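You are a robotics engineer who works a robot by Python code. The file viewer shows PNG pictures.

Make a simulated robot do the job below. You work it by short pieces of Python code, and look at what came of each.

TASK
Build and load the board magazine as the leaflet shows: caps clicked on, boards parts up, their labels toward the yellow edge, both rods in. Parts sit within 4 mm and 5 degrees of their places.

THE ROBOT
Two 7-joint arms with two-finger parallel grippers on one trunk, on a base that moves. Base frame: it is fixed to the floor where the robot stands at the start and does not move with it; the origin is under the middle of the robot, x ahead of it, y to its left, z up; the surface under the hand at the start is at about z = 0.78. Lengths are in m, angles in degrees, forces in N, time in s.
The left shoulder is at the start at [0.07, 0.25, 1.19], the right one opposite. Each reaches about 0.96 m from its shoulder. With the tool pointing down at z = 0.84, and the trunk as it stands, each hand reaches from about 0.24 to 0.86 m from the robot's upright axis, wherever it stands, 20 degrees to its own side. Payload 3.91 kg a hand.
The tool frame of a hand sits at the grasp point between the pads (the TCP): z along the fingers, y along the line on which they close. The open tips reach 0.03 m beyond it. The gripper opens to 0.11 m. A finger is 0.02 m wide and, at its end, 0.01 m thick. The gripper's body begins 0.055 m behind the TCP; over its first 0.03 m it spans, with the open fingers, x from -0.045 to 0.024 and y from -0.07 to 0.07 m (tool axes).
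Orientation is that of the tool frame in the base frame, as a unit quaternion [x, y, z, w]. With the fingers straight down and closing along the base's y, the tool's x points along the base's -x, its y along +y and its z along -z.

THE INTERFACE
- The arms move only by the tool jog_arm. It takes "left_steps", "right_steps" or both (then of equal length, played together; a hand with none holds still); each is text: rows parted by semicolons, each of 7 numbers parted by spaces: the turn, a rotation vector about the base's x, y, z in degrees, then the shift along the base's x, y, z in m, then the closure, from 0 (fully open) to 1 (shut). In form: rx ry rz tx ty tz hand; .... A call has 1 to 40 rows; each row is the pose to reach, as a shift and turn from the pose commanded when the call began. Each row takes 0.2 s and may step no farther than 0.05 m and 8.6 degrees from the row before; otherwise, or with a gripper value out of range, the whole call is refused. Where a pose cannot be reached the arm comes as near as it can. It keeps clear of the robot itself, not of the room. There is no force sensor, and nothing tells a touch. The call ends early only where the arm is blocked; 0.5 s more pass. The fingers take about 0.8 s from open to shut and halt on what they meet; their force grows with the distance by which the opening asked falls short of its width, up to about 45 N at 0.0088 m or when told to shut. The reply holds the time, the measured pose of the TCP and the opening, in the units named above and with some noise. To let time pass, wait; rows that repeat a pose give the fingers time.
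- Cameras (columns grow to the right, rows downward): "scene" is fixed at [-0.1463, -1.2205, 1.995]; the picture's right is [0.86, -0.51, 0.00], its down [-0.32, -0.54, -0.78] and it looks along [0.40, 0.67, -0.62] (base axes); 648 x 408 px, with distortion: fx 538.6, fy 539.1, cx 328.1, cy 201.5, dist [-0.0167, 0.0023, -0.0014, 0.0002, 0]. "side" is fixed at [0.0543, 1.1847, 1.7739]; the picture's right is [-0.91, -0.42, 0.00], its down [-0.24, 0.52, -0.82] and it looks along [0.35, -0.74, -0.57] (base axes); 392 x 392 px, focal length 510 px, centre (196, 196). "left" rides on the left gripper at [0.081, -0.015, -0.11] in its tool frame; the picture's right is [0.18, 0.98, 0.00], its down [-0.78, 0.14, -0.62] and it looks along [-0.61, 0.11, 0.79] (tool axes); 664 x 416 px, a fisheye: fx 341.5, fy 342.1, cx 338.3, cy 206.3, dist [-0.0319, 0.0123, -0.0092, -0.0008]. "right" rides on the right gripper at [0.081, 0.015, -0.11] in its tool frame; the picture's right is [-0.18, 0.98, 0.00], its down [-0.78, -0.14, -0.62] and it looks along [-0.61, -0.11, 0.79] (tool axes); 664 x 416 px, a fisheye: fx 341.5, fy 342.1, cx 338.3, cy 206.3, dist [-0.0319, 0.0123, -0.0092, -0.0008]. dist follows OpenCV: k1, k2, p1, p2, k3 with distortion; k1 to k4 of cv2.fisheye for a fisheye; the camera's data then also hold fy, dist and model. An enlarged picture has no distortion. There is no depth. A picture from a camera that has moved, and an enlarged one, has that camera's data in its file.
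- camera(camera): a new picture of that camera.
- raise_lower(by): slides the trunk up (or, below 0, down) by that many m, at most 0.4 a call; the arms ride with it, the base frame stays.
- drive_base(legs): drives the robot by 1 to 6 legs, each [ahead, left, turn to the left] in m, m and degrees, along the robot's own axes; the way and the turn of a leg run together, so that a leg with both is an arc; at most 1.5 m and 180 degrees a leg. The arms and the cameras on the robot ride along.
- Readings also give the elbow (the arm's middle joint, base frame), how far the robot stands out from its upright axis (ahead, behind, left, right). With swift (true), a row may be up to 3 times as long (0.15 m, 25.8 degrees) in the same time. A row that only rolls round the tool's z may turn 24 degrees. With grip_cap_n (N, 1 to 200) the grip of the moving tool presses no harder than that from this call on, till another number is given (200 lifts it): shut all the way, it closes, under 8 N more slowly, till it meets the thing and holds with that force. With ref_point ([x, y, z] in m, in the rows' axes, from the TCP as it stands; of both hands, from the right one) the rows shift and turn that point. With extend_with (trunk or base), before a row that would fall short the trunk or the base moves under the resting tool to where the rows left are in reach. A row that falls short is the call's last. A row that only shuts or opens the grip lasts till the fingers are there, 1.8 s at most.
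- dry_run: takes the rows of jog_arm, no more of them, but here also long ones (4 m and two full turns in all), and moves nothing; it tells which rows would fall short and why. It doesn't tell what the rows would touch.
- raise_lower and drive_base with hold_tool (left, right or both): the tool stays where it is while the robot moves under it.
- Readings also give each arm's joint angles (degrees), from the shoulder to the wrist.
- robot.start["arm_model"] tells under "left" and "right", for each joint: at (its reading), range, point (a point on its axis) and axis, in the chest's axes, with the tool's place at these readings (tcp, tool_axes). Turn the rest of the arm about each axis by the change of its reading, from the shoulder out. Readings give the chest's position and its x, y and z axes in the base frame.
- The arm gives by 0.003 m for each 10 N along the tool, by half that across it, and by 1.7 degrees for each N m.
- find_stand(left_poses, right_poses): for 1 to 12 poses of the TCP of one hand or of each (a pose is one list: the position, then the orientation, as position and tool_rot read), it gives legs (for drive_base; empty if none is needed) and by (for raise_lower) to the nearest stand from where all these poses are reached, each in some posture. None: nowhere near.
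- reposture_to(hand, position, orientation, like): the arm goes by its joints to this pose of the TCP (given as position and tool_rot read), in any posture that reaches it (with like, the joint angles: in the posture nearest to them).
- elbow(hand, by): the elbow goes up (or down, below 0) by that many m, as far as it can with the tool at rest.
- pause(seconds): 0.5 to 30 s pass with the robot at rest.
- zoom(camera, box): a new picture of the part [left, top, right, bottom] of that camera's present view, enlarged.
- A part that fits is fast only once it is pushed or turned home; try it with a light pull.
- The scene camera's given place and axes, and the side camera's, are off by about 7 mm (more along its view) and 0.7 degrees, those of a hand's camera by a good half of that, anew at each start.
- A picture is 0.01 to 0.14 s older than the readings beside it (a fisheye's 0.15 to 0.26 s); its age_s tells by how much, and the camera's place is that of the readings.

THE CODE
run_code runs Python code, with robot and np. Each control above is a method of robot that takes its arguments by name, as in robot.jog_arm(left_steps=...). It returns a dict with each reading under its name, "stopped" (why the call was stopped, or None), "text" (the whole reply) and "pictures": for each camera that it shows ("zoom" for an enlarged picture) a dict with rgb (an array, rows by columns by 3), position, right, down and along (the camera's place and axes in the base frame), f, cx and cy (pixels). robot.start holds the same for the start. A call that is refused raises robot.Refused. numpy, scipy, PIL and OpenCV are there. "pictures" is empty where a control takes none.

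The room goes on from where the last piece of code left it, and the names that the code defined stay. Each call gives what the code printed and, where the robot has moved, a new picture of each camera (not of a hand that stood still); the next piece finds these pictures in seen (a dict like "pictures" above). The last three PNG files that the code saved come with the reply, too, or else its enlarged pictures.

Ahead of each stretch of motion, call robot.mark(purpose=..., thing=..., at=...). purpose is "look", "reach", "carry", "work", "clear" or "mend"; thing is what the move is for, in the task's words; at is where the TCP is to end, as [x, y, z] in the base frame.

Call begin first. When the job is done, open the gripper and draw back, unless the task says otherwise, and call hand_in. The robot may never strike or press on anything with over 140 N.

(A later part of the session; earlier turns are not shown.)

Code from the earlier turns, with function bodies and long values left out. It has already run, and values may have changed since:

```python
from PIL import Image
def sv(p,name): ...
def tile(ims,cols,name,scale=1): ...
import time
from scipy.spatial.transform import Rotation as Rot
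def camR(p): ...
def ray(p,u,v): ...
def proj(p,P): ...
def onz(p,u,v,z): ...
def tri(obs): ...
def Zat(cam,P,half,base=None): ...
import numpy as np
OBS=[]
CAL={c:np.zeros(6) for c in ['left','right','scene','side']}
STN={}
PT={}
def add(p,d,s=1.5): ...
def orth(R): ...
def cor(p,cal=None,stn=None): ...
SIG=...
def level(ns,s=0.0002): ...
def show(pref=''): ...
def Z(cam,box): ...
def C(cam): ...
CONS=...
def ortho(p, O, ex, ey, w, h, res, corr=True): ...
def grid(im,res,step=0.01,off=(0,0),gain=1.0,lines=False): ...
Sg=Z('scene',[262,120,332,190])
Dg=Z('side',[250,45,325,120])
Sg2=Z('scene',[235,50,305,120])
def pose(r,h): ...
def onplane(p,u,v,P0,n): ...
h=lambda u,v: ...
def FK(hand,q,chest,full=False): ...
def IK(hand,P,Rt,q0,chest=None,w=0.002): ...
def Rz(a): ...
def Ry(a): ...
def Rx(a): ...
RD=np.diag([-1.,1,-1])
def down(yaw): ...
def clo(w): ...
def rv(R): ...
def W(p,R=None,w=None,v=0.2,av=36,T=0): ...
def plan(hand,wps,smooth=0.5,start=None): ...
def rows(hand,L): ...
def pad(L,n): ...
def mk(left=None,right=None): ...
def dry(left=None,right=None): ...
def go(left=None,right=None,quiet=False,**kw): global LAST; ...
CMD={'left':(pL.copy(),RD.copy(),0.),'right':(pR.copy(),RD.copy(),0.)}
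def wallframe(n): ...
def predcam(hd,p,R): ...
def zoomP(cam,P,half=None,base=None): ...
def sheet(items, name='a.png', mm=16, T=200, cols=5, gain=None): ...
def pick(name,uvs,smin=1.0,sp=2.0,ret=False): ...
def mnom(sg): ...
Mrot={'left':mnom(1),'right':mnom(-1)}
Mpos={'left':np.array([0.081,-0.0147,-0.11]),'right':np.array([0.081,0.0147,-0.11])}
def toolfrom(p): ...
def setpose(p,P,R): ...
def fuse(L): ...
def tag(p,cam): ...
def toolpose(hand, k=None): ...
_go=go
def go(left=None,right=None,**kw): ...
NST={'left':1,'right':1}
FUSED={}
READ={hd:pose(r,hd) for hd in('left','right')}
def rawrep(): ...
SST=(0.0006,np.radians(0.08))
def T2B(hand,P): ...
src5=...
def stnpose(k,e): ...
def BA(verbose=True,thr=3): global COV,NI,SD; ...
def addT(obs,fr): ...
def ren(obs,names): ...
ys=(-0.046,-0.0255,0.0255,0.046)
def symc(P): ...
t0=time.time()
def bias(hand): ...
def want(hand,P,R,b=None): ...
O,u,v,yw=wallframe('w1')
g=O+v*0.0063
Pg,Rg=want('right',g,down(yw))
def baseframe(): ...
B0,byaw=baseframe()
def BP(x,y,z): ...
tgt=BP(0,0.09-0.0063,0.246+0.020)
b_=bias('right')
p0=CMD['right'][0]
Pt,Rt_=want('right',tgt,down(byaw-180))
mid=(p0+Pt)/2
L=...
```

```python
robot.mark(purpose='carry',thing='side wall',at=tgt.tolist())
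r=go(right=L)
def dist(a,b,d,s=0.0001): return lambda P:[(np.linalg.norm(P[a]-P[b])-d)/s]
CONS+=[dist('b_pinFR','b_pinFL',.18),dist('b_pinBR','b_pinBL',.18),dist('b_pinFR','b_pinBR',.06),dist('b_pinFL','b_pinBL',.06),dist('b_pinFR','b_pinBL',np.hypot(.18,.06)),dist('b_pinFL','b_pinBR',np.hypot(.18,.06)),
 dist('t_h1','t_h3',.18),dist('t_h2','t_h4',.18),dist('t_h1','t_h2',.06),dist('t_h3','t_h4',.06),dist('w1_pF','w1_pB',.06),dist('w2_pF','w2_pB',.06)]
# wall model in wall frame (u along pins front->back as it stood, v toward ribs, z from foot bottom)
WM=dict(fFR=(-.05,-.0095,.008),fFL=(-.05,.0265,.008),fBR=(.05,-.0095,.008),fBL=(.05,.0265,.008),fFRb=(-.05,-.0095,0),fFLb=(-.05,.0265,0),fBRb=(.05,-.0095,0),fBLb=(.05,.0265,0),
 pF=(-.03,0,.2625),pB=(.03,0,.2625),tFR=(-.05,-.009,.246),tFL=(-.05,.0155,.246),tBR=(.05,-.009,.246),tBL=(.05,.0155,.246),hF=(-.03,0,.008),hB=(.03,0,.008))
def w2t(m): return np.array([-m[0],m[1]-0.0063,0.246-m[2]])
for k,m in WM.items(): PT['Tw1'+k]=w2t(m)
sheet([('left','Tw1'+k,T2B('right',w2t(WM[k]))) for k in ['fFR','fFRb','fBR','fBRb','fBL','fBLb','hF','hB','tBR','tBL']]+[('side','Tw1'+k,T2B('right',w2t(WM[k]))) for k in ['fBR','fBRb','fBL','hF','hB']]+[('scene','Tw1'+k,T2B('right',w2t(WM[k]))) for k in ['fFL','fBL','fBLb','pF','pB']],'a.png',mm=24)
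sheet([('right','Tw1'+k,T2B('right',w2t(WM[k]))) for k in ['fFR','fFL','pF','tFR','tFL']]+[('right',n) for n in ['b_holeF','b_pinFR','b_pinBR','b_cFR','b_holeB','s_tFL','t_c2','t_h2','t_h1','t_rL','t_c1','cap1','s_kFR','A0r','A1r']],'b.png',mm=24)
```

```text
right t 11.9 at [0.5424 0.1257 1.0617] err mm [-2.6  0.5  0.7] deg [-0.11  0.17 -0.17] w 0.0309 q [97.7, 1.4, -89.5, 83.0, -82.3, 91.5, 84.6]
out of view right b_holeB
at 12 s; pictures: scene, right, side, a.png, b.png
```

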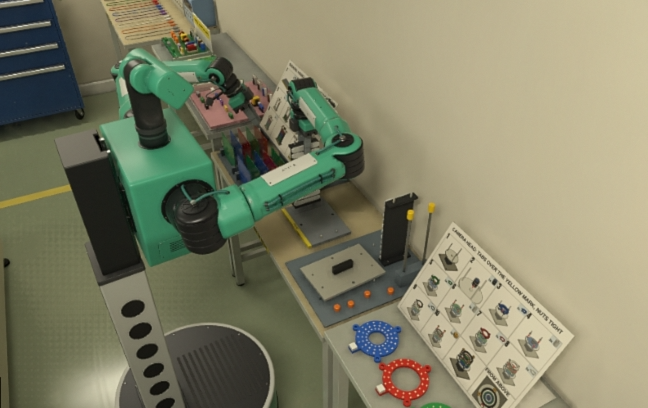

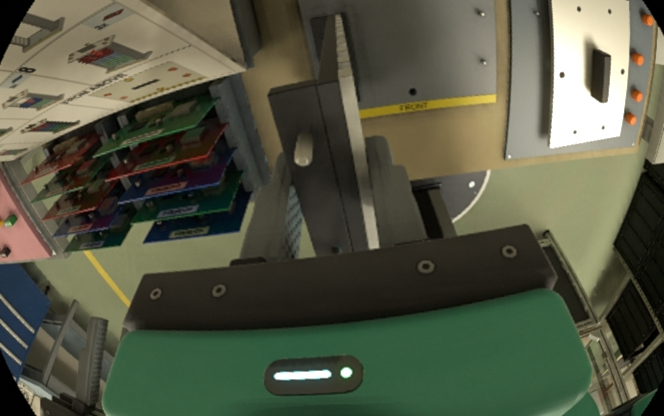

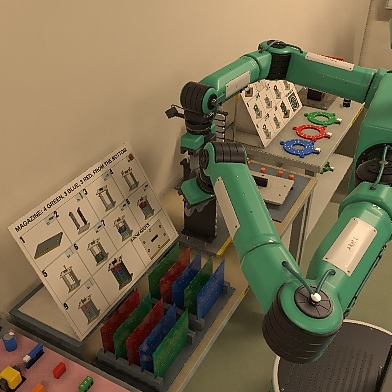

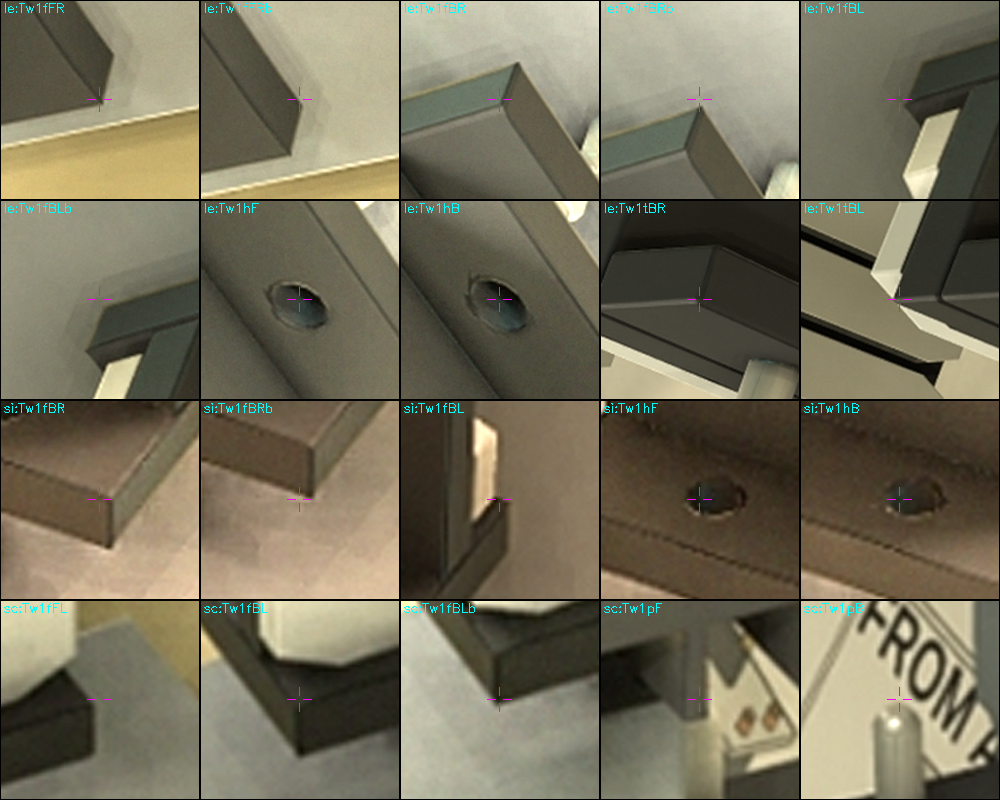

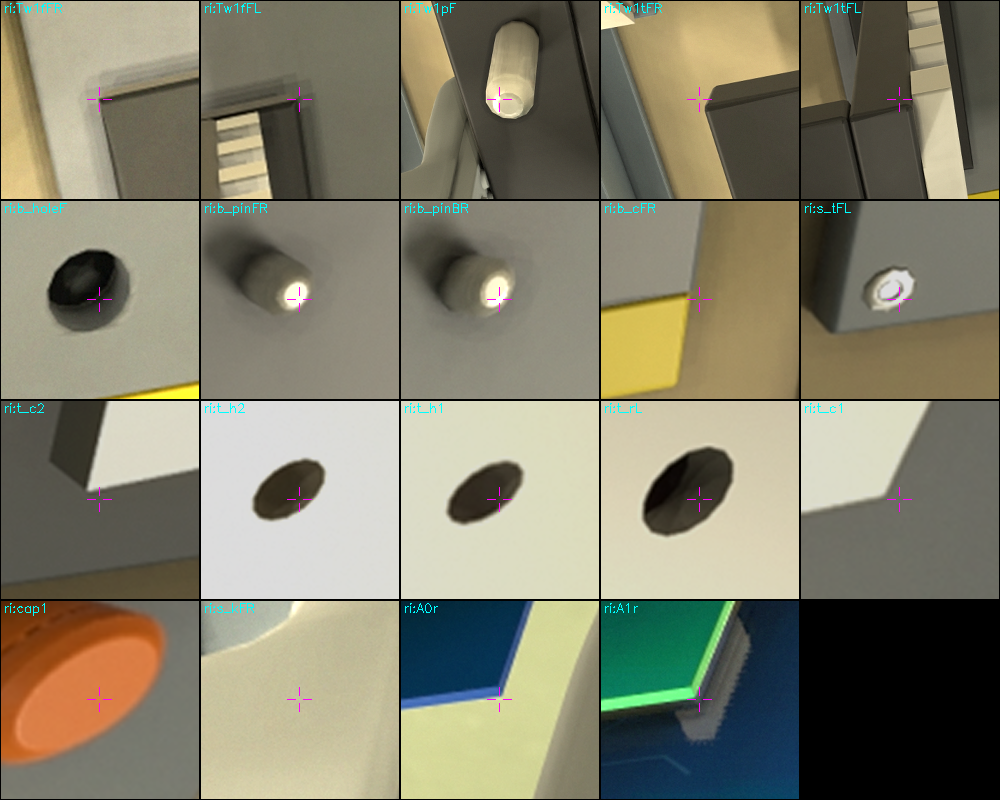

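```python
k=('right',NST['right'])
addT(pick('a.png',[(103,103),(301,106),(504,103),(700,107),(909,110),(100,311),(298,306),(499,305),(699,300),(896,298),(109,497),(311,497),(714,498),(915,497),(94,707),(300,707),(499,706),(895,716)],ret=True),k)
addT(pick('b.png',[(101,98),(298,100),(510,105),(706,107),(912,107)],ret=True),k)
pick('b.png',[(89,290),(294,295),(496,292),(689,293),(889,289),(88,491),(289,490),(485,492),(688,491),(885,496),(81,693),(501,692),(695,694)])
used={o[0] for o in OBS}
def rigid(pref,model,s=0.0004):
    ns=[n for n in model if pref+n in {o[0] for o in OBS}]; M=np.array([model[n] for n in ns],float); M=M-M.mean(0)
    def f(P):
        Q=np.array([P[pref+n] for n in ns]); Q=Q-Q.mean(0)
        U,_,Vt=np.linalg.svd(Q.T@M); R=U@np.diag([1,1,np.linalg.det(U@Vt)])@Vt
        return (Q-M@R.T)/s
    return f
def fitpose(pref,model):
    ns=[n for n in model if pref+n in {o[0] for o in OBS}]; M=np.array([model[n] for n in ns],float); Q=np.array([PT[pref+n] for n in ns])
    U,_,Vt=np.linalg.svd((Q-Q.mean(0)).T@(M-M.mean(0))); R=U@np.diag([1,1,np.linalg.det(U@Vt)])@Vt
    return Q.mean(0)-R@M.mean(0),R
CONS.append(rigid('Tw1',WM))
BA(); B0,byaw=baseframe(); print(B0,byaw)
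t,R=fitpose('Tw1',WM); print(t,rv(R@RD))
for n in WM:
    if 'Tw1'+n in SD: print(n,np.round((PT['Tw1'+n]-t)@R*1000,1), 'base',np.round((T2B('right',PT['Tw1'+n])-B0)@Rz(byaw)*1000,1))
rawrep(); print(bias('right')[0],rv(bias('right')[1]))
Rk=Z('right',[90,85,260,255]); sv(Rk,'a.png'); Rk2=Z('right',[15,125,145,255]); sv(Rk2,'b.png')
```

```text
cost 211.8 dof 431
left [4.37 0.37 2.97] [-0.235  0.222 -0.019] sd [0.18 0.67 0.76] [0.07  0.071 0.065]
right [ 0.08  0.66 -5.38] [-0.001  0.512  0.382] sd [0.16 0.67 0.76] [0.062 0.066 0.062]
scene [ -7.99  -2.81 -10.81] [ 0.472 -0.139 -0.068] sd [2.03 1.64 1.66] [0.05  0.066 0.058]
side [-2.18  3.95 -0.28] [ 0.04  -0.045 -0.329] sd [1.7  1.7  1.47] [0.06  0.065 0.054]
[0.5395 0.0414 0.7946] -2.9902540963702946
[ 0.0005 -0.0063  0.2464] [ 0.2074  0.2941 -0.0584]
fFR [-50.   -9.5   7.8] base [ 47.8 100.2  29. ]
fFL [-49.6  26.5   7.8] base [47.6 64.1 28.9]
fBR [50.1 -9.8  7.9] base [-52.2 100.3  29.1]
fBL [49.4 26.2  7.9] base [-51.5  64.3  29.1]
fFRb [-50.1  -9.6   0. ] base [ 48.  100.3  21.2]
fBRb [50.1 -9.4  0.1] base [-52.2  99.9  21.3]
fBLb [49.8 26.8  0.3] base [-51.9  63.7  21.5]
pF [-29.9   0.  262.6] base [ 27.9  90.3 283.7]
pB [ 30.1   0.1 262.3] base [-32.1  90.1 283.5]
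tFR [-50.1  -9.4 246.1] base [ 48.1  99.7 267.2]
tFL [-49.9  15.9 246. ] base [ 47.9  74.4 267.1]
tBR [ 49.7  -9.2 246.1] base [-51.7  99.3 267.3]
tBL [ 50.   15.5 246. ] base [-52.   74.6 267.2]
hF [-29.9   0.1   8.1] base [27.7 90.5 29.3]
hB [30.2  0.1  8.1] base [-32.3  90.4  29.3]
('left', 0) cam-cmd [ 0.5  1.5 -0.8] [-0.04  0.01 -0.02]  read-cmd [0. 0. 0.] [0.   0.11 0.11]
('right', 0) cam-cmd [-0.4  0.1  1.2] [-0.13  0.01  0.07]  read-cmd [0. 0. 0.] [-0.11  0.11  0.  ]
('right', 1) cam-cmd [-2.9 -0.3  0.9] [-0.04  0.23 -0.01]  read-cmd [-0.8 -0.9 -0.9] [-0.11  0.12  0.05]
('left', 1) cam-cmd [-0.8  0.3  0.4] [0.02 0.06 0.18]  read-cmd [-2.7 -0.5  0.3] [0.11 0.11 0.16]
('right', 2) cam-cmd [-1.6  0.6 -0.2] [ 0.07  0.03 -0.03]  read-cmd [-1.3 -1.1  0.2] [-0.06  0.08 -0.17]
('right', 3) cam-cmd [-2.   1.2  0.6] [-0.06  0.27 -0.1 ]  read-cmd [-2.6  0.5  0.7] [-0.11  0.17 -0.17]
[-0.0023  0.0009  0.0012] [-0.1198 -0.271   0.1452]
at 12 s; pictures: a.png, b.png
```

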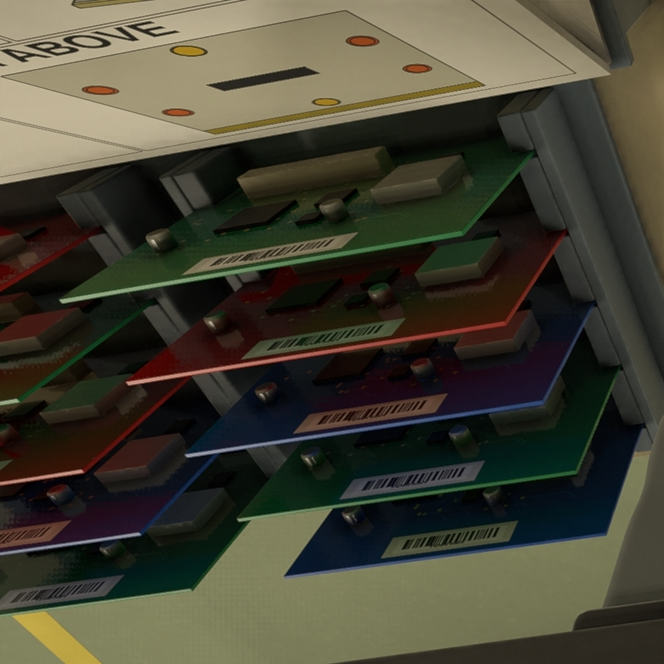

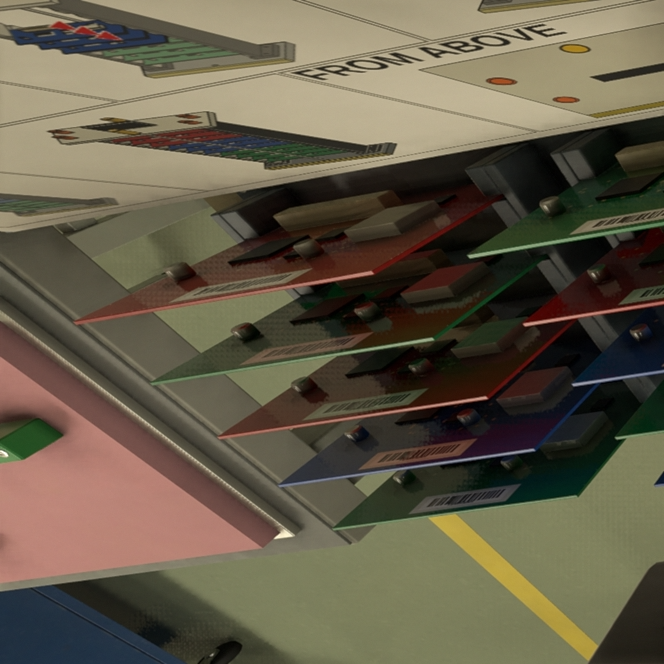

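```python
add(Rk,dict(A4l=(60,300),A4r=(463,236),A3l=(127,382),A3r=(512,312),A2l=(185,455),A2r=(548,403),A1l=(238,519),A1r=(579,472),A0l=(285,575),A0r=(608,534)),2)
add(Rk2,dict(B4l=(75,322),B4r=(374,274),B3l=(152,382),B3r=(436,339),B2l=(218,436),B2r=(489,398),B1l=(279,485),B1r=(535,450),B0l=(333,528),B0r=(579,495)),2)
p0=CMD['right'][0]; d=Rz(byaw)@np.array([0.0023,-0.0005,0])
end=p0+d+[0,0,-0.0223]
robot.mark(purpose='carry',thing='side wall',at=(end+bias('right')[0]).tolist())
r=go(right=plan('right',[W(p0+d+[0,0,-0.006],v=0.025),W(end,v=0.02)],smooth=0.3))
C('right')
def inhand(pref,n): return T2B('right',PT[pref+n])
sheet([('left','x'+n,BP(-WM[n][0],0.09-WM[n][1],WM[n][2])) for n in ['fFR','fFRb','fBR','fBRb','fBL','hF','hB','tBR']]+[('side','x'+n,BP(-WM[n][0],0.09-WM[n][1],WM[n][2])) for n in ['fBR','fBRb','hF','hB']],'a.png',mm=24,cols=4)
```

```text
right t 13.5 at [0.5448 0.1242 1.0409] err mm [-2.5 -0.3  2.2] deg [ 0.23  0.17 -0.06] w 0.0309 q [96.2, 1.6, -90.8, 83.2, -83.8, 89.9, 84.5]
at 14 s; pictures: scene, right, side, a.png
```

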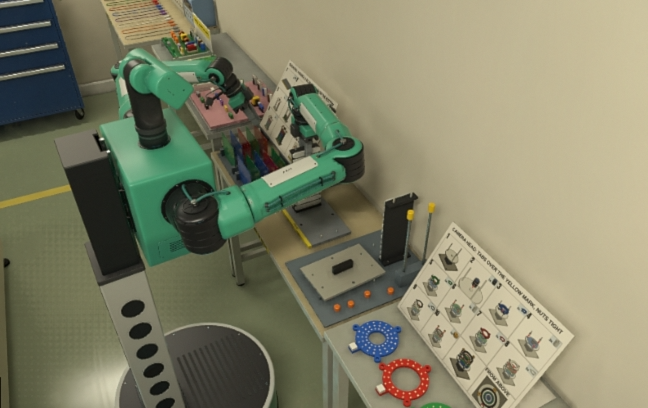

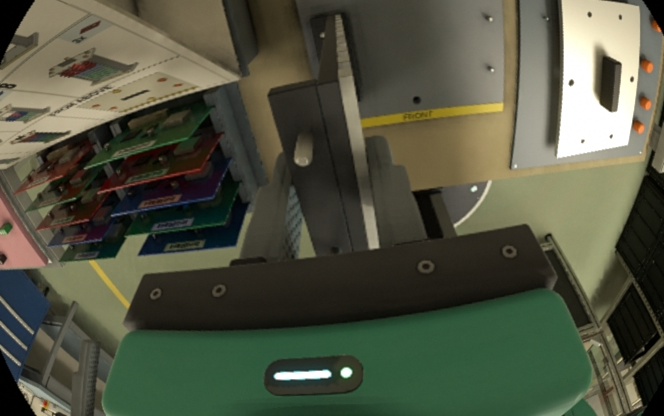

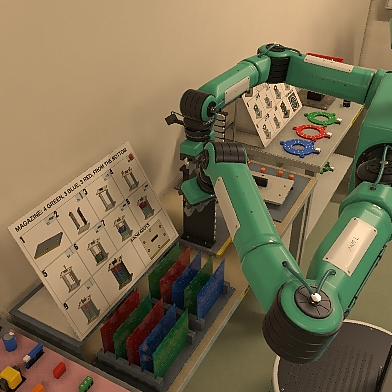

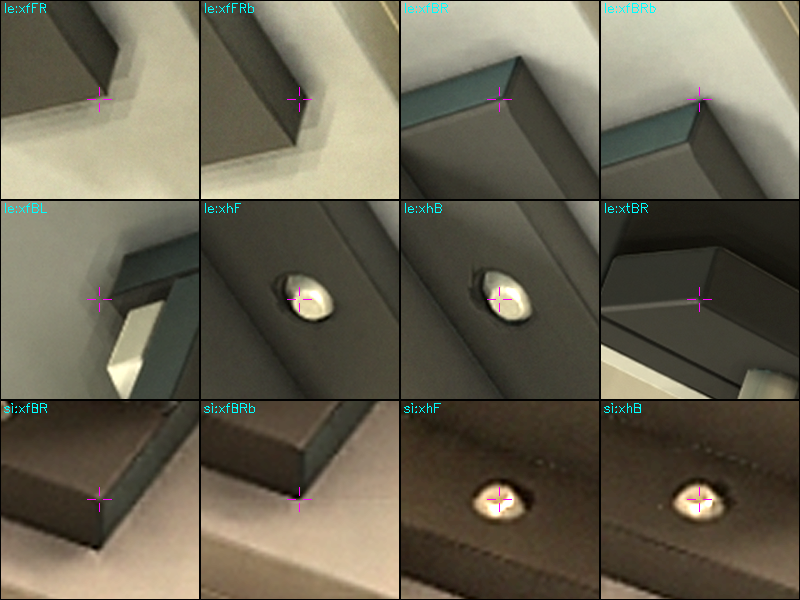

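```python
BA(False); B0,byaw=baseframe()
O,u,v,yw=wallframe('w2'); print(O,yw)
g=O+v*0.0063; g[2]=O[2]-0.0165
b2=(np.array([-0.0018,0.0,0.0]),Rot.from_rotvec(np.radians([0,0.1,0.05])).as_matrix())
Pg,Rg=want('right',g,down(yw),b2)
p0,R0,_=CMD['right']
robot.mark(purpose='clear',thing='side wall',at=(p0+[0,0,0.07]).tolist())
go(right=[(p0,R0,clo(0.05))],quiet=True)
up=p0+[0,0,0.068]; top=Pg+[0,0,0.07]; mid=(up+top)/2+[0,0,0.01]
robot.mark(purpose='reach',thing='second side wall',at=g.tolist())
L=plan('right',[W(up,v=0.13),W(mid,Rz(90)@R0,av=41),W(top,Rg,av=41),W(Pg,v=0.08)])
L+=[(Pg,Rg,1.0)]
print(len(L))
r=go(right=L)
```

```text
[ 0.6635 -0.2556  1.0481] -3.9352422420840667
33
right t 21.3 at [ 0.6637 -0.2497  1.0315] err mm [-2.1 -0.4 -0.1] deg [-0.11  0.1  -0.13] w 0.0307 q [88.9, 40.8, -82.9, 86.0, -91.5, 96.2, -130.9]
at 21 s; pictures: scene, right, side
```

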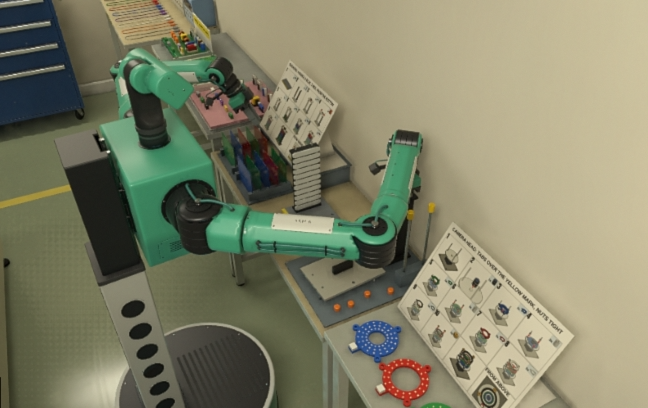

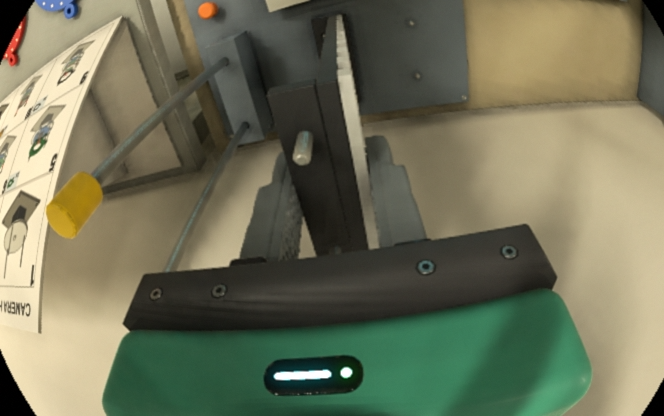

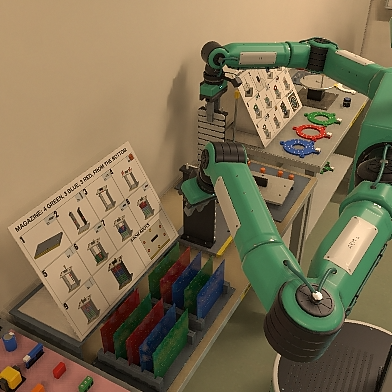

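```python
Rrod=Z('right',[30,20,270,260]); sv(Rrod,'c.png')
tgt=BP(0,-0.09+0.0063,0.246+0.018)
Pt,Rt_=want('right',tgt,down(byaw),b2)
p0=CMD['right'][0]
robot.mark(purpose='carry',thing='second side wall',at=tgt.tolist())
L=plan('right',[W(p0+[0,0,0.045],v=0.09),W(Pt+[0,0,0.016],Rt_,v=0.18),W(Pt,v=0.05)])
r=go(right=L); C('right')
for k_,m in WM.items(): PT['Tw2'+k_]=w2t(m)
f=lambda cam,ks:[(cam,'Tw2'+k_,T2B('right',w2t(WM[k_]))) for k_ in ks]
sheet(f('left',['fFL','fFLb','fFR','fFRb','fBL','fBLb','tFL','tFR','pF'])+f('scene',['fFR','fFRb','fBR','hF','hB'])+f('side',['fFL','pB'])+f('right',['fFR','fFL','pF','tFR','tFL'])+[('right',n) for n in ['b_holeB','t_c4','t_h4','t_h3','t_c3','t_rR','cap4']],'a.png',mm=24,cols=6)
```

```text
right t 24.4 at [ 0.5352 -0.0425  1.0606] err mm [-1.7 -0.3  2.1] deg [ 0.01  0.1  -0.15] w 0.0307 q [91.7, 24.9, -83.1, 103.6, -86.9, 97.0, -97.9]
at 24 s; pictures: scene, right, side, c.png, a.png
```

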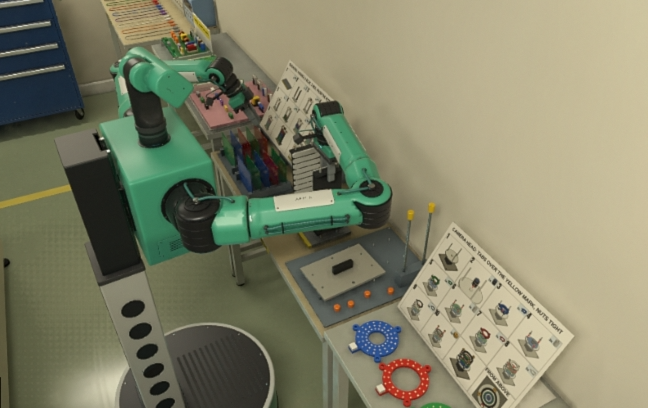

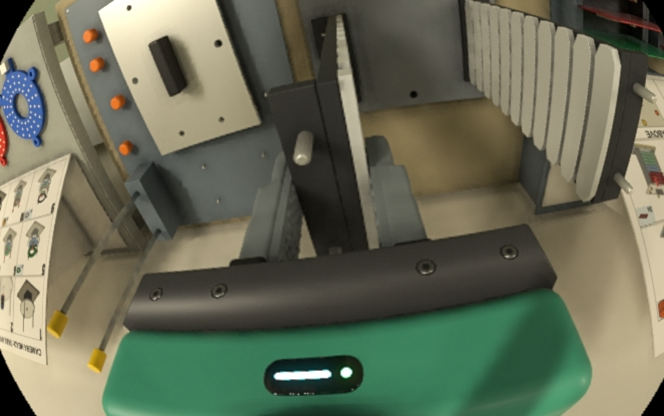

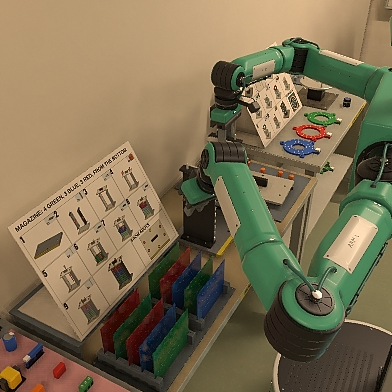

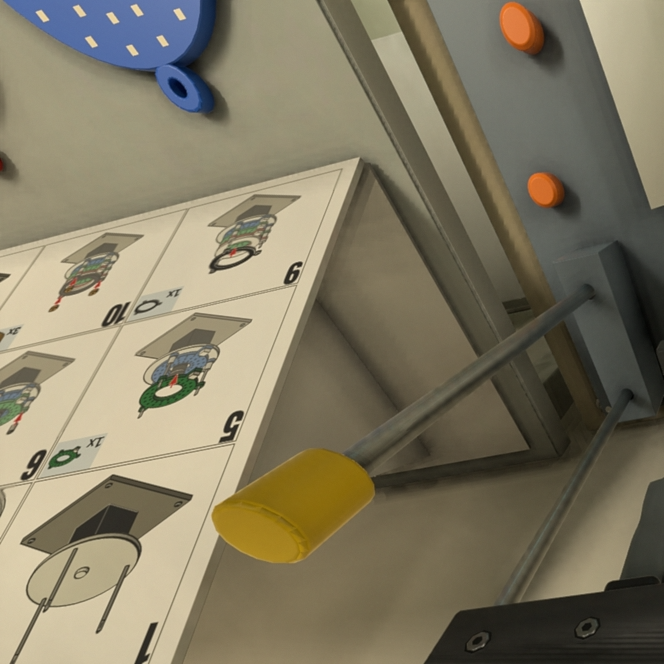

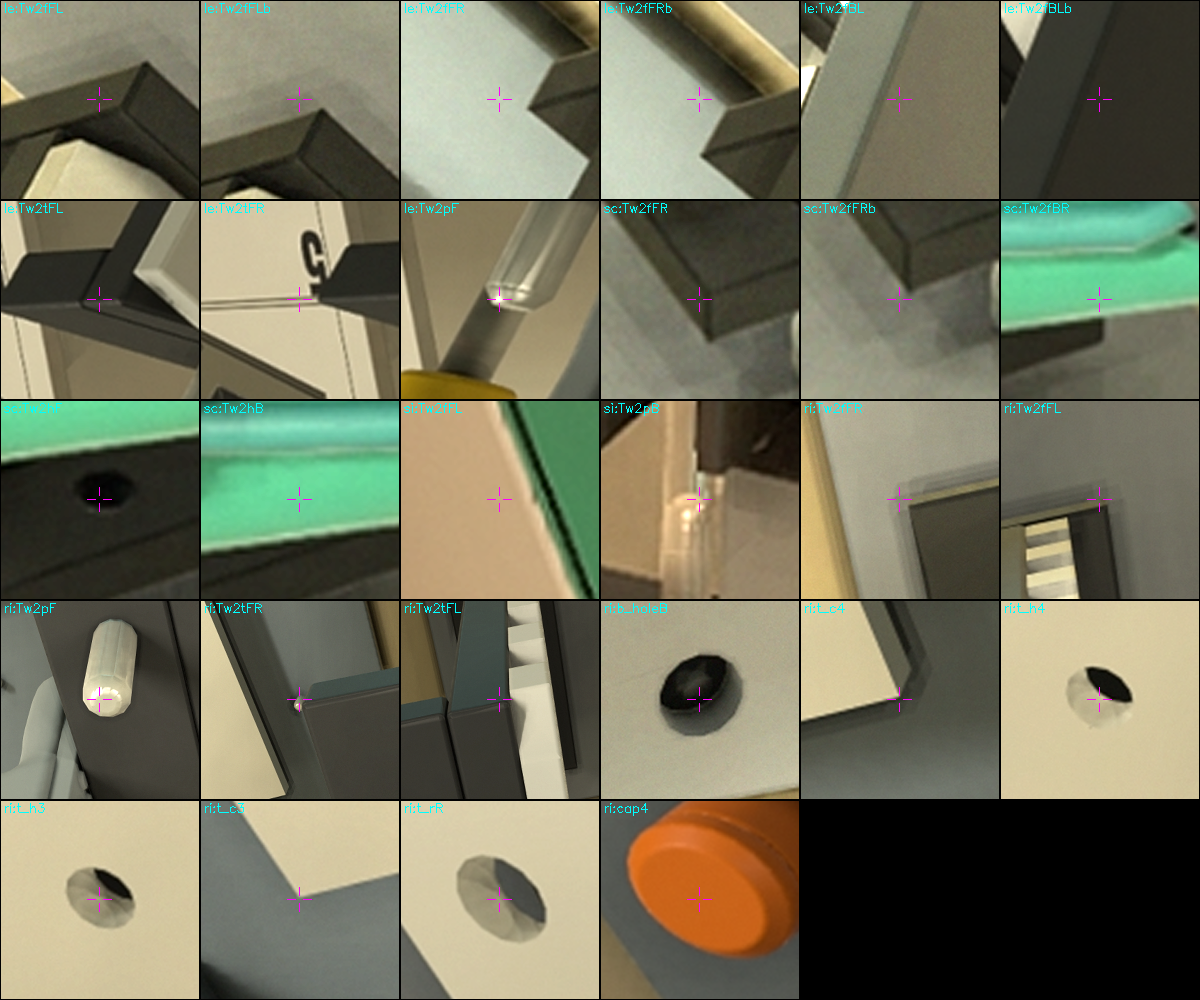

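```python
k=('right',NST['right'])
obsA=pick('a.png',[(117,107),(321,109),(528,107),(727,107),(119,304),(318,301),(508,299),(709,296),(909,291),(105,490),(688,509),(909,506),(1107,505),(106,698),(303,703),(510,702)],ret=True)
pick('a.png',[(701,695),(900,697),(1099,696),(101,898),(301,897),(502,899),(699,899)])
sheet([('left',n) for n in ['b_pinFR','b_holeF','b_cFR','t_c2','t_h4','s_tFL']]+[(c_,'L_'+n,BP(-WM[n][0],0.09-WM[n][1],WM[n][2])) for c_,n in [('right','pF'),('right','pB'),('right','tBL'),('right','tBR'),('right','fBL'),('right','fFL'),('left','pF'),('left','pB'),('left','tBR'),('left','tBL'),('scene','pF'),('scene','pB')]]+[('right',n) for n in ['t_h1','t_h2','t_rL','cap1','cap2','cap3']],'b.png',mm=24,cols=6)
print(C('left')['raw'],FUSED[('left',1)],LAST['left_position'],LAST['left_tool_rot'],LAST['chest position'])
```

```text
out of view right t_h2
(array([0.4545, 0.3305, 1.0903]), array([[-0.7519,  0.4975,  0.4326],
       [ 0.431 ,  0.8675, -0.2486],
       [-0.4989, -0.0005, -0.8667]])) (array([0.4533, 0.3299, 1.0903]), array([[-0.752 ,  0.4974,  0.4324],
       [ 0.4314,  0.8675, -0.2477],
       [-0.4983,  0.0002, -0.867 ]])) [0.4526, 0.3296, 1.0902] [0.249, 0.934, -0.066, 0.249] [0.0046, 0.0012, 1.191]
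at 24 s; pictures: b.png
```

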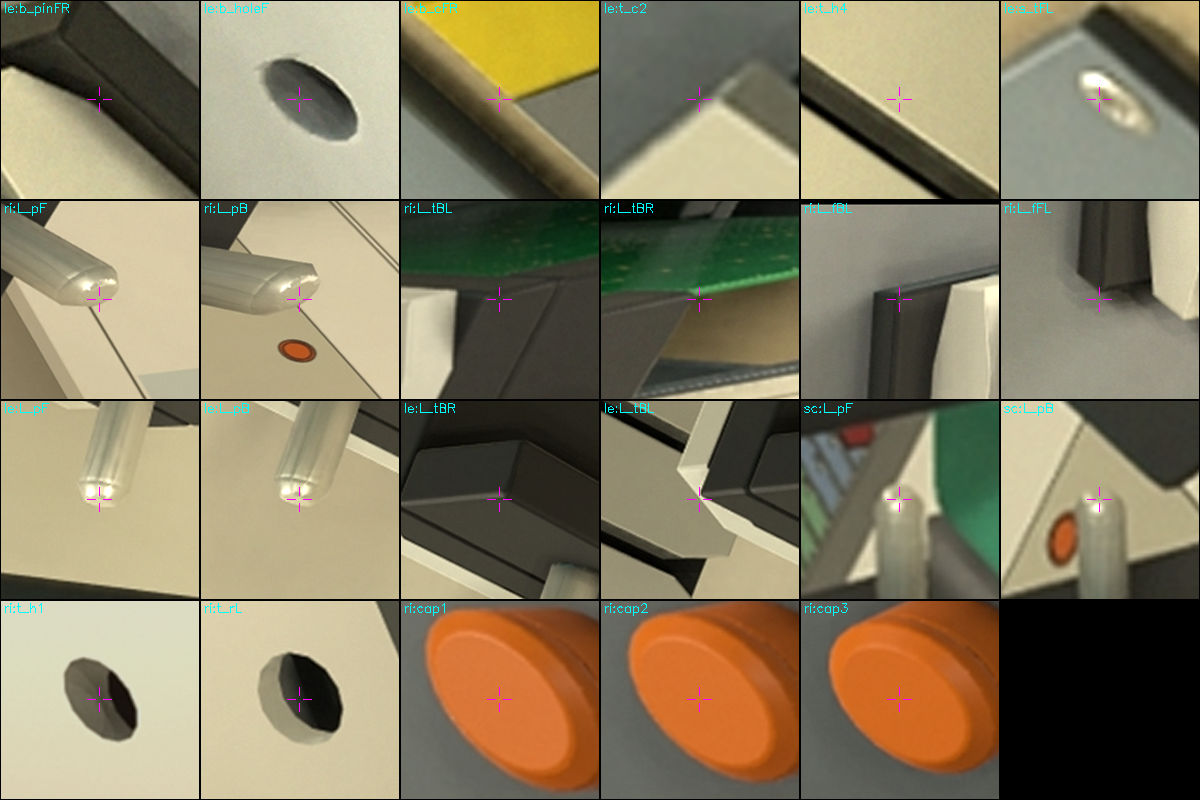

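```python
def go(left=None,right=None,**kw):
    try: r=_go(left,right,**kw)
    finally:
        for hd in ('left','right'): NST[hd]+=1; READ[hd]=pose(LAST,hd)
    return r
def restn(p,k,base):
    FUSED[k]=FUSED[base]; p['stn']=k
for o in OBS:
    if o[0].startswith('Tw1') and o[1]['cam']=='left': restn(o[1],('left',2),('left',1))
NST['left']=NST['right']
obsB=pick('b.png',[(310,100),(515,99),(718,101),(1115,101),(99,291),(302,286),(498,279),(688,291),(900,293),(1099,290),(97,497),(298,497),(499,495),(703,494),(899,493),(1101,497),(100,699),(300,699),(500,700),(703,700),(901,700)],ret=True)
for o in obsA+obsB:
    if o[1]['cam']=='left': restn(o[1],('left',NST['left']),('left',1))
OBS.extend(obsB); addT(obsA,k)
for n in WM: PT['L_'+n]=BP(-WM[n][0],0.09-WM[n][1],WM[n][2])
CONS.append(rigid('Tw2',WM)); CONS.append(rigid('L_',WM))
BA(); B0,byaw=baseframe(); print(B0,byaw)
def inB(P): return np.round((np.array(P)-B0)@Rz(byaw)*1000,1)
t,R=fitpose('Tw2',WM); print(t,rv(R@RD))
for n in ['hF','hB','pF','pB','fFRb','fFLb']: print(n,inB(T2B('right',t+R@np.array(WM[n]))))
t,R=fitpose('L_',WM)
for n in ['hF','hB','pF','pB','fFRb','fFLb']: print('L',n,inB(t+R@np.array(WM[n])))
print(bias('right')[0],rv(bias('right')[1]))
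```

```text
cost 229.6 dof 559
left [4.43 0.52 3.07] [-0.202  0.19  -0.03 ] sd [0.16 0.63 0.69] [0.063 0.062 0.056]
right [ 0.08  0.81 -5.26] [0.02  0.515 0.389] sd [0.15 0.63 0.7 ] [0.056 0.059 0.057]
scene [ -7.63  -4.07 -10.26] [ 0.429 -0.156 -0.086] sd [1.97 1.58 1.44] [0.048 0.064 0.054]
side [-0.36  2.9  -0.87] [ 0.002 -0.109 -0.347] sd [1.59 1.6  1.33] [0.056 0.062 0.051]
[0.5395 0.0416 0.7947] -2.9756314383167712
[-0.0009 -0.0049  0.2462] [-0.0316 -0.1122 -0.7272]
hF [-29.  -89.5  28. ]
hB [ 31.  -88.9  28.1]
pF [-29.5 -89.5 282.5]
pB [ 30.4 -88.9 282.6]
fFRb [-48.9 -99.2  20. ]
fFLb [-49.2 -63.2  20. ]
L hF [29.9 90.   7.9]
L hB [-30.1  90.2   7.8]
L pF [ 29.5  89.4 262.4]
L pB [-30.5  89.6 262.3]
L fFRb [50.  99.5 -0.1]
L fFLb [49.8 63.5 -0.2]
[-0.0017 -0.0003  0.0025] [0.0384 0.0854 0.2039]
at 24 s; pictures: none, as the robot has not moved
```

```python
p0,R0,_=CMD['right']; d=Rz(byaw)@np.array([-0.001,-0.0008,0])
end=p0+d+[0,0,-0.021]
robot.mark(purpose='carry',thing='second side wall',at=(end+bias('right')[0]).tolist())
r=go(right=plan('right',[W(p0+d+[0,0,-0.006],Rz(-0.55)@R0,v=0.025),W(end,v=0.02)],smooth=0.3))
RW=lambda n:BP(WM[n][0],-0.09+WM[n][1],WM[n][2])
sheet([('left','R_'+n,RW(n)) for n in ['fFL','fFLb','fFR','fFRb','pF']]+[('left','b_holeF'),('left','b_cFR')]+[('scene','R_'+n,RW(n)) for n in ['fFR','fFRb','hF','hB']]+[('right','R_'+n,RW(n)) for n in ['hF','fFR','pF']]+[('right','b_holeB')],'a.png',mm=24,cols=5)
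```

```text
right t 26.0 at [ 0.533  -0.0429  1.0415] err mm [-2.8  0.   4. ] deg [-0.22  0.11  0.29] w 0.0307 q [90.2, 25.0, -84.1, 104.0, -88.5, 95.8, -97.8]
at 26 s; pictures: scene, right, side, a.png
```

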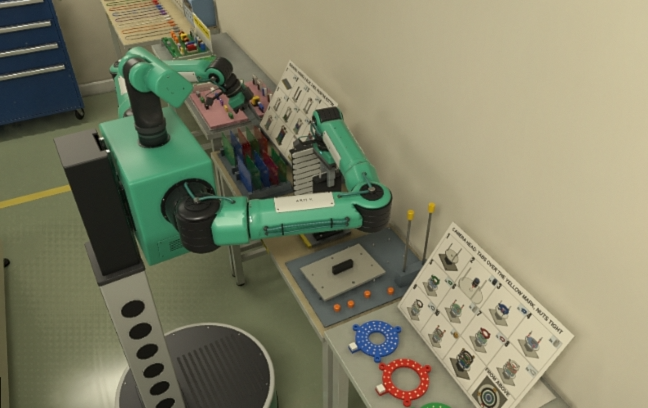

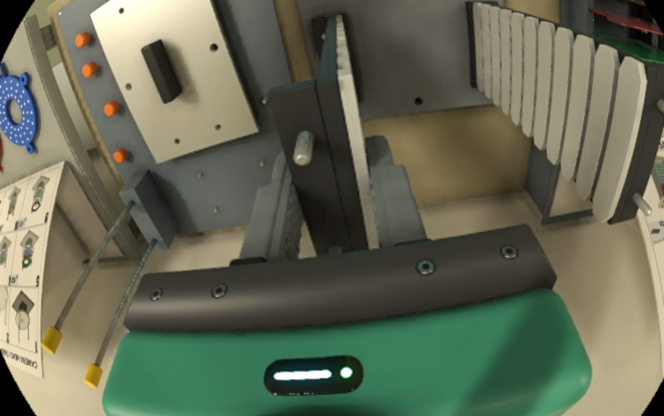

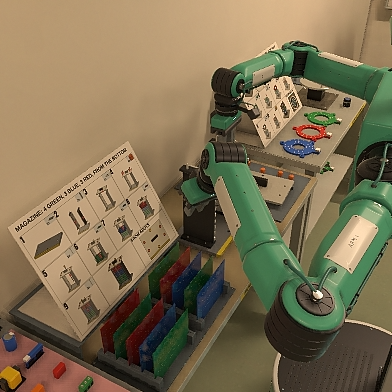

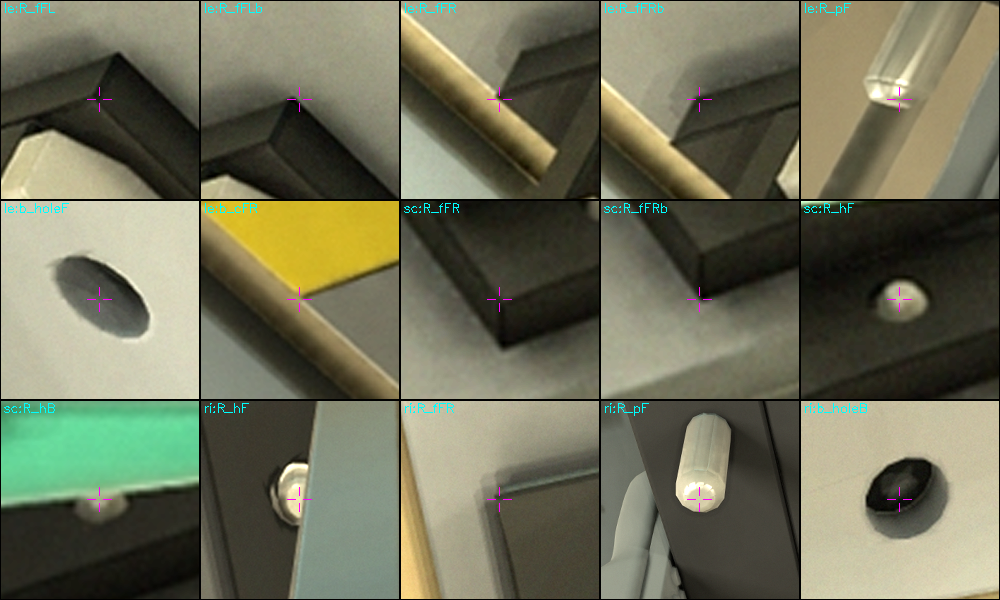

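```python
def topframe():
    hs=np.array([PT[n] for n in ['t_h1','t_h2','t_h3','t_h4']]); c=hs.mean(0); d=hs[2]+hs[3]-hs[0]-hs[1]
    return c,np.degrees(np.arctan2(d[1],d[0]))
T0,tyaw=topframe(); print(T0,tyaw)
for n in sorted(PT):
    if n.startswith('t_'): print(n,np.round((PT[n]-T0)@Rz(tyaw)*1000,1))
show('cap'); show('s_')
Rh=Z('right',[125,30,205,110]); sv(Rh,'a.png')
Sh=Z('scene',[322,250,362,280]); sv(Sh,'b.png')
Dh=Z('side',[235,160,305,215]); sv(Dh,'c.png')
```

```text
[ 0.4815 -0.2231  0.8058] 0.5268592938245439
t_c1 [-109.8  -75.1   -0. ]
t_c2 [-110.   75.   -0.]
t_c3 [110.1 -74.9  -0. ]
t_c4 [110.2  74.9   0. ]
t_h1 [-89.9 -30.   -0. ]
t_h2 [-90.1  30.   -0. ]
t_h3 [ 90.1 -30.    0. ]
t_h4 [89.9 30.   0. ]
t_rL [ 0.1 61.5 -0. ]
t_rR [  0.  -61.4   0. ]
cap1 [ 0.3932 -0.3359  0.8001] [0.6 0.5 1. ]
cap2 [ 0.4355 -0.3439  0.8001] [0.6 0.6 1. ]
cap3 [ 0.4987 -0.3361  0.8001] [0.6 0.5 1. ]
cap4 [ 0.5666 -0.3612  0.8001] [0.6 0.5 1. ]
s_kBR [0.5548 0.2454 0.7852] [1.4 1.6 1.3]
s_kFL [0.4018 0.6251 0.7852] [1.3 2.  1.3]
s_kFR [0.3776 0.2568 0.7853] [0.6 0.9 1.2]
s_tFL [ 0.3547 -0.0893  0.7859] [0.5 0.4 1. ]
at 26 s; pictures: a.png, b.png, c.png
```

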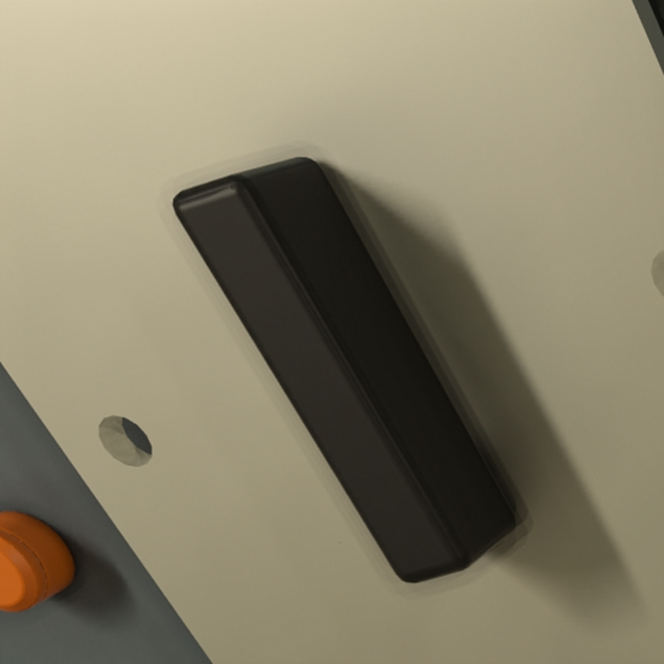

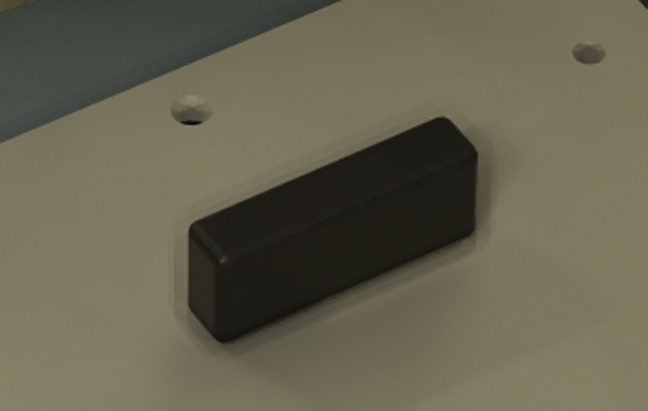

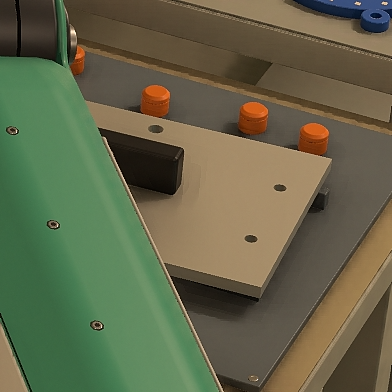

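```python
inT=lambda P:np.round((np.array(P)-T0)@Rz(tyaw)*1000,1)
print('topFR',inT(tri([(cor(Rh),170,196),(cor(Sh),222,265)])[0]),'topFL',inT(tri([(cor(Rh),240,180),(cor(Sh),187,225)])[0]),'topBR',inT(tri([(cor(Rh),404,585),(cor(Sh),479,152)])[0]),'topBL',inT(tri([(cor(Rh),470,567),(cor(Sh),444,114)])[0]))
print('botFR',inT(onz(cor(Sh),223,345,T0[2])),'botBR',inT(onz(cor(Sh),476,235,T0[2])),'botFL',inT(onz(cor(Rh),315,156,T0[2])))
print('thick',inT(onplane(cor(Dh),257,297,PT['t_c2'],np.array([0,1,0]))),inT(onplane(cor(Dh),257,287,PT['t_c2'],np.array([0,1,0]))))
ez=np.array([0,0,-1.]); 
Dc=zoomP('side',PT['cap2']); q=cor(Dc); ex=q['right']
Image.fromarray(grid(ortho(Dc,PT['cap2']+[0,0,-0.006],ex,ez,0.04,0.04,0.00006),0.00006,0.002,(0,0.006),1.5)).save('a.png')
print(q['along'], PT['cap2']-q['position'])
```

```text
topFR [-34.3  -7.   26.8] topFL [-34.1   7.   27.4] topBR [34.3 -7.  27.3] topBL [34.4  7.6 27.1]
botFR [-32.5  -6.    0. ] botBR [35.  -6.2  0. ] botFL [-34.5   6.5   0. ]
thick [-108.6   75.    -7.9] [-107.9   75.    -0.9]
[ 0.3471 -0.7433 -0.5719] [ 0.3819 -1.5309 -0.9719]
at 26 s; pictures: a.png
```

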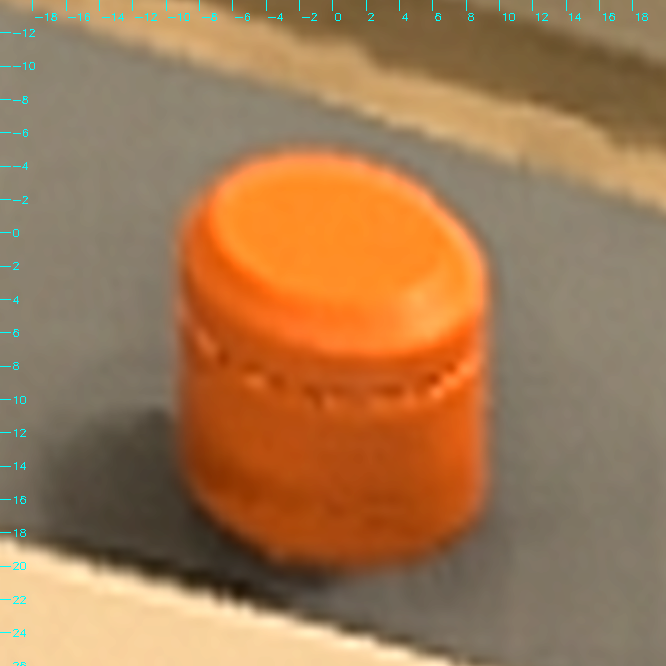

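```python
g=T0+[0,0,0.034]
b3=(np.array([-0.0018,0.0,0.001]),b2[1])
Pg,Rg=want('right',g,down(tyaw),b3)
p0,R0,_=CMD['right']
robot.mark(purpose='clear',thing='second side wall',at=(p0+[0,0,0.065]).tolist())
go(right=[(p0,R0,clo(0.048))],quiet=True)
robot.mark(purpose='reach',thing='top plate',at=g.tolist())
L=plan('right',[W(p0+[0,0,0.075],v=0.13),W(p0+[-0.025,-0.10,0.075],Rg,0.04,v=0.2),W(Pg+[0,0,0.09],v=0.2),W(Pg,w=0.034,v=0.1)])
L+=[(Pg,Rg,1.0)]
print(len(L), [np.round(l[0],3) for l in L[:8]])
r=go(right=L)
```

```text
19 [array([ 0.536, -0.043,  1.043]), array([ 0.536, -0.043,  1.058]), array([ 0.536, -0.043,  1.082]), array([ 0.534, -0.051,  1.102]), array([ 0.528, -0.074,  1.111]), array([ 0.519, -0.109,  1.111]), array([ 0.511, -0.139,  1.099]), array([ 0.505, -0.16 ,  1.073])]
right t 31.3 at [ 0.4823 -0.2235  0.839 ] err mm [-1.  -0.4  0.2] deg [-0.12 -0.02  0.11] w 0.0158 q [70.7, 51.6, -92.4, 116.7, -109.2, 79.8, -113.6]
at 31 s; pictures: scene, right, side
```

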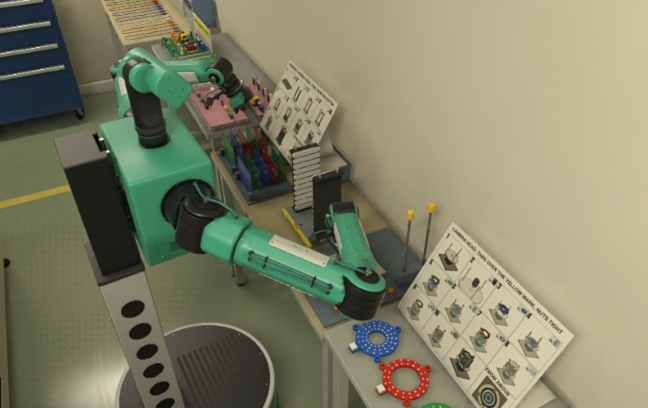

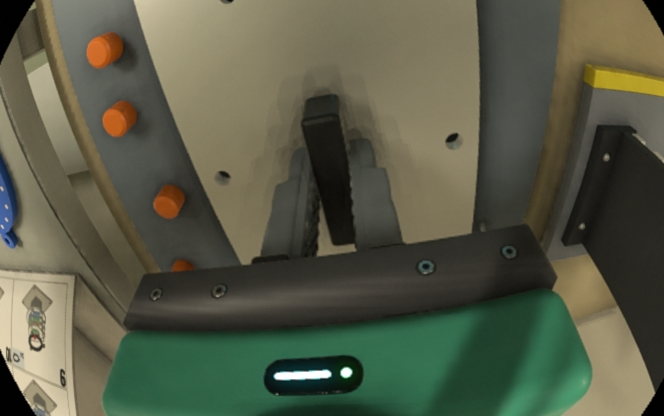

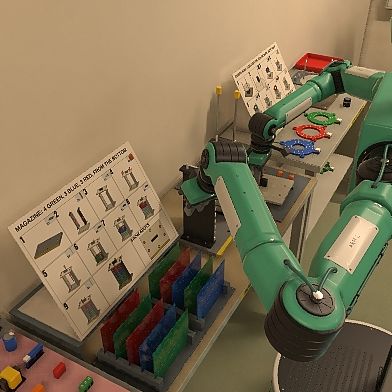

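```python
for n in WM: PT['R_'+n]=RW(n)
sheet([('right',n) for n in ['cap1','cap2','cap3','t_rR','t_rL','b_cFR','R_hF','R_hB','R_fFR']]+[('left',n) for n in ['R_pF','R_tFR','R_tFL','R_fFL','L_pF','L_pB','b_holeF','b_cFR']]+[('scene',n) for n in ['R_pF','R_pB','R_tFR','R_tBR']]+[('side',n) for n in ['R_pF','R_pB','L_pF']],'a.png',mm=24,cols=6)
sheet([('side','k1',[0.6212,-0.3475,1.068]),('side','k2',[0.6905,-0.3522,1.068]),('scene','k1',[0.6212,-0.3475,1.068]),('scene','k2',[0.6905,-0.3522,1.068]),('scene','kb1',[0.6225,-0.3475,0.8344]),('scene','kb2',[0.6927,-0.3522,0.8344])],'b.png',mm=60,cols=3,T=300)
```

```text
at 31 s; pictures: a.png, b.png
```

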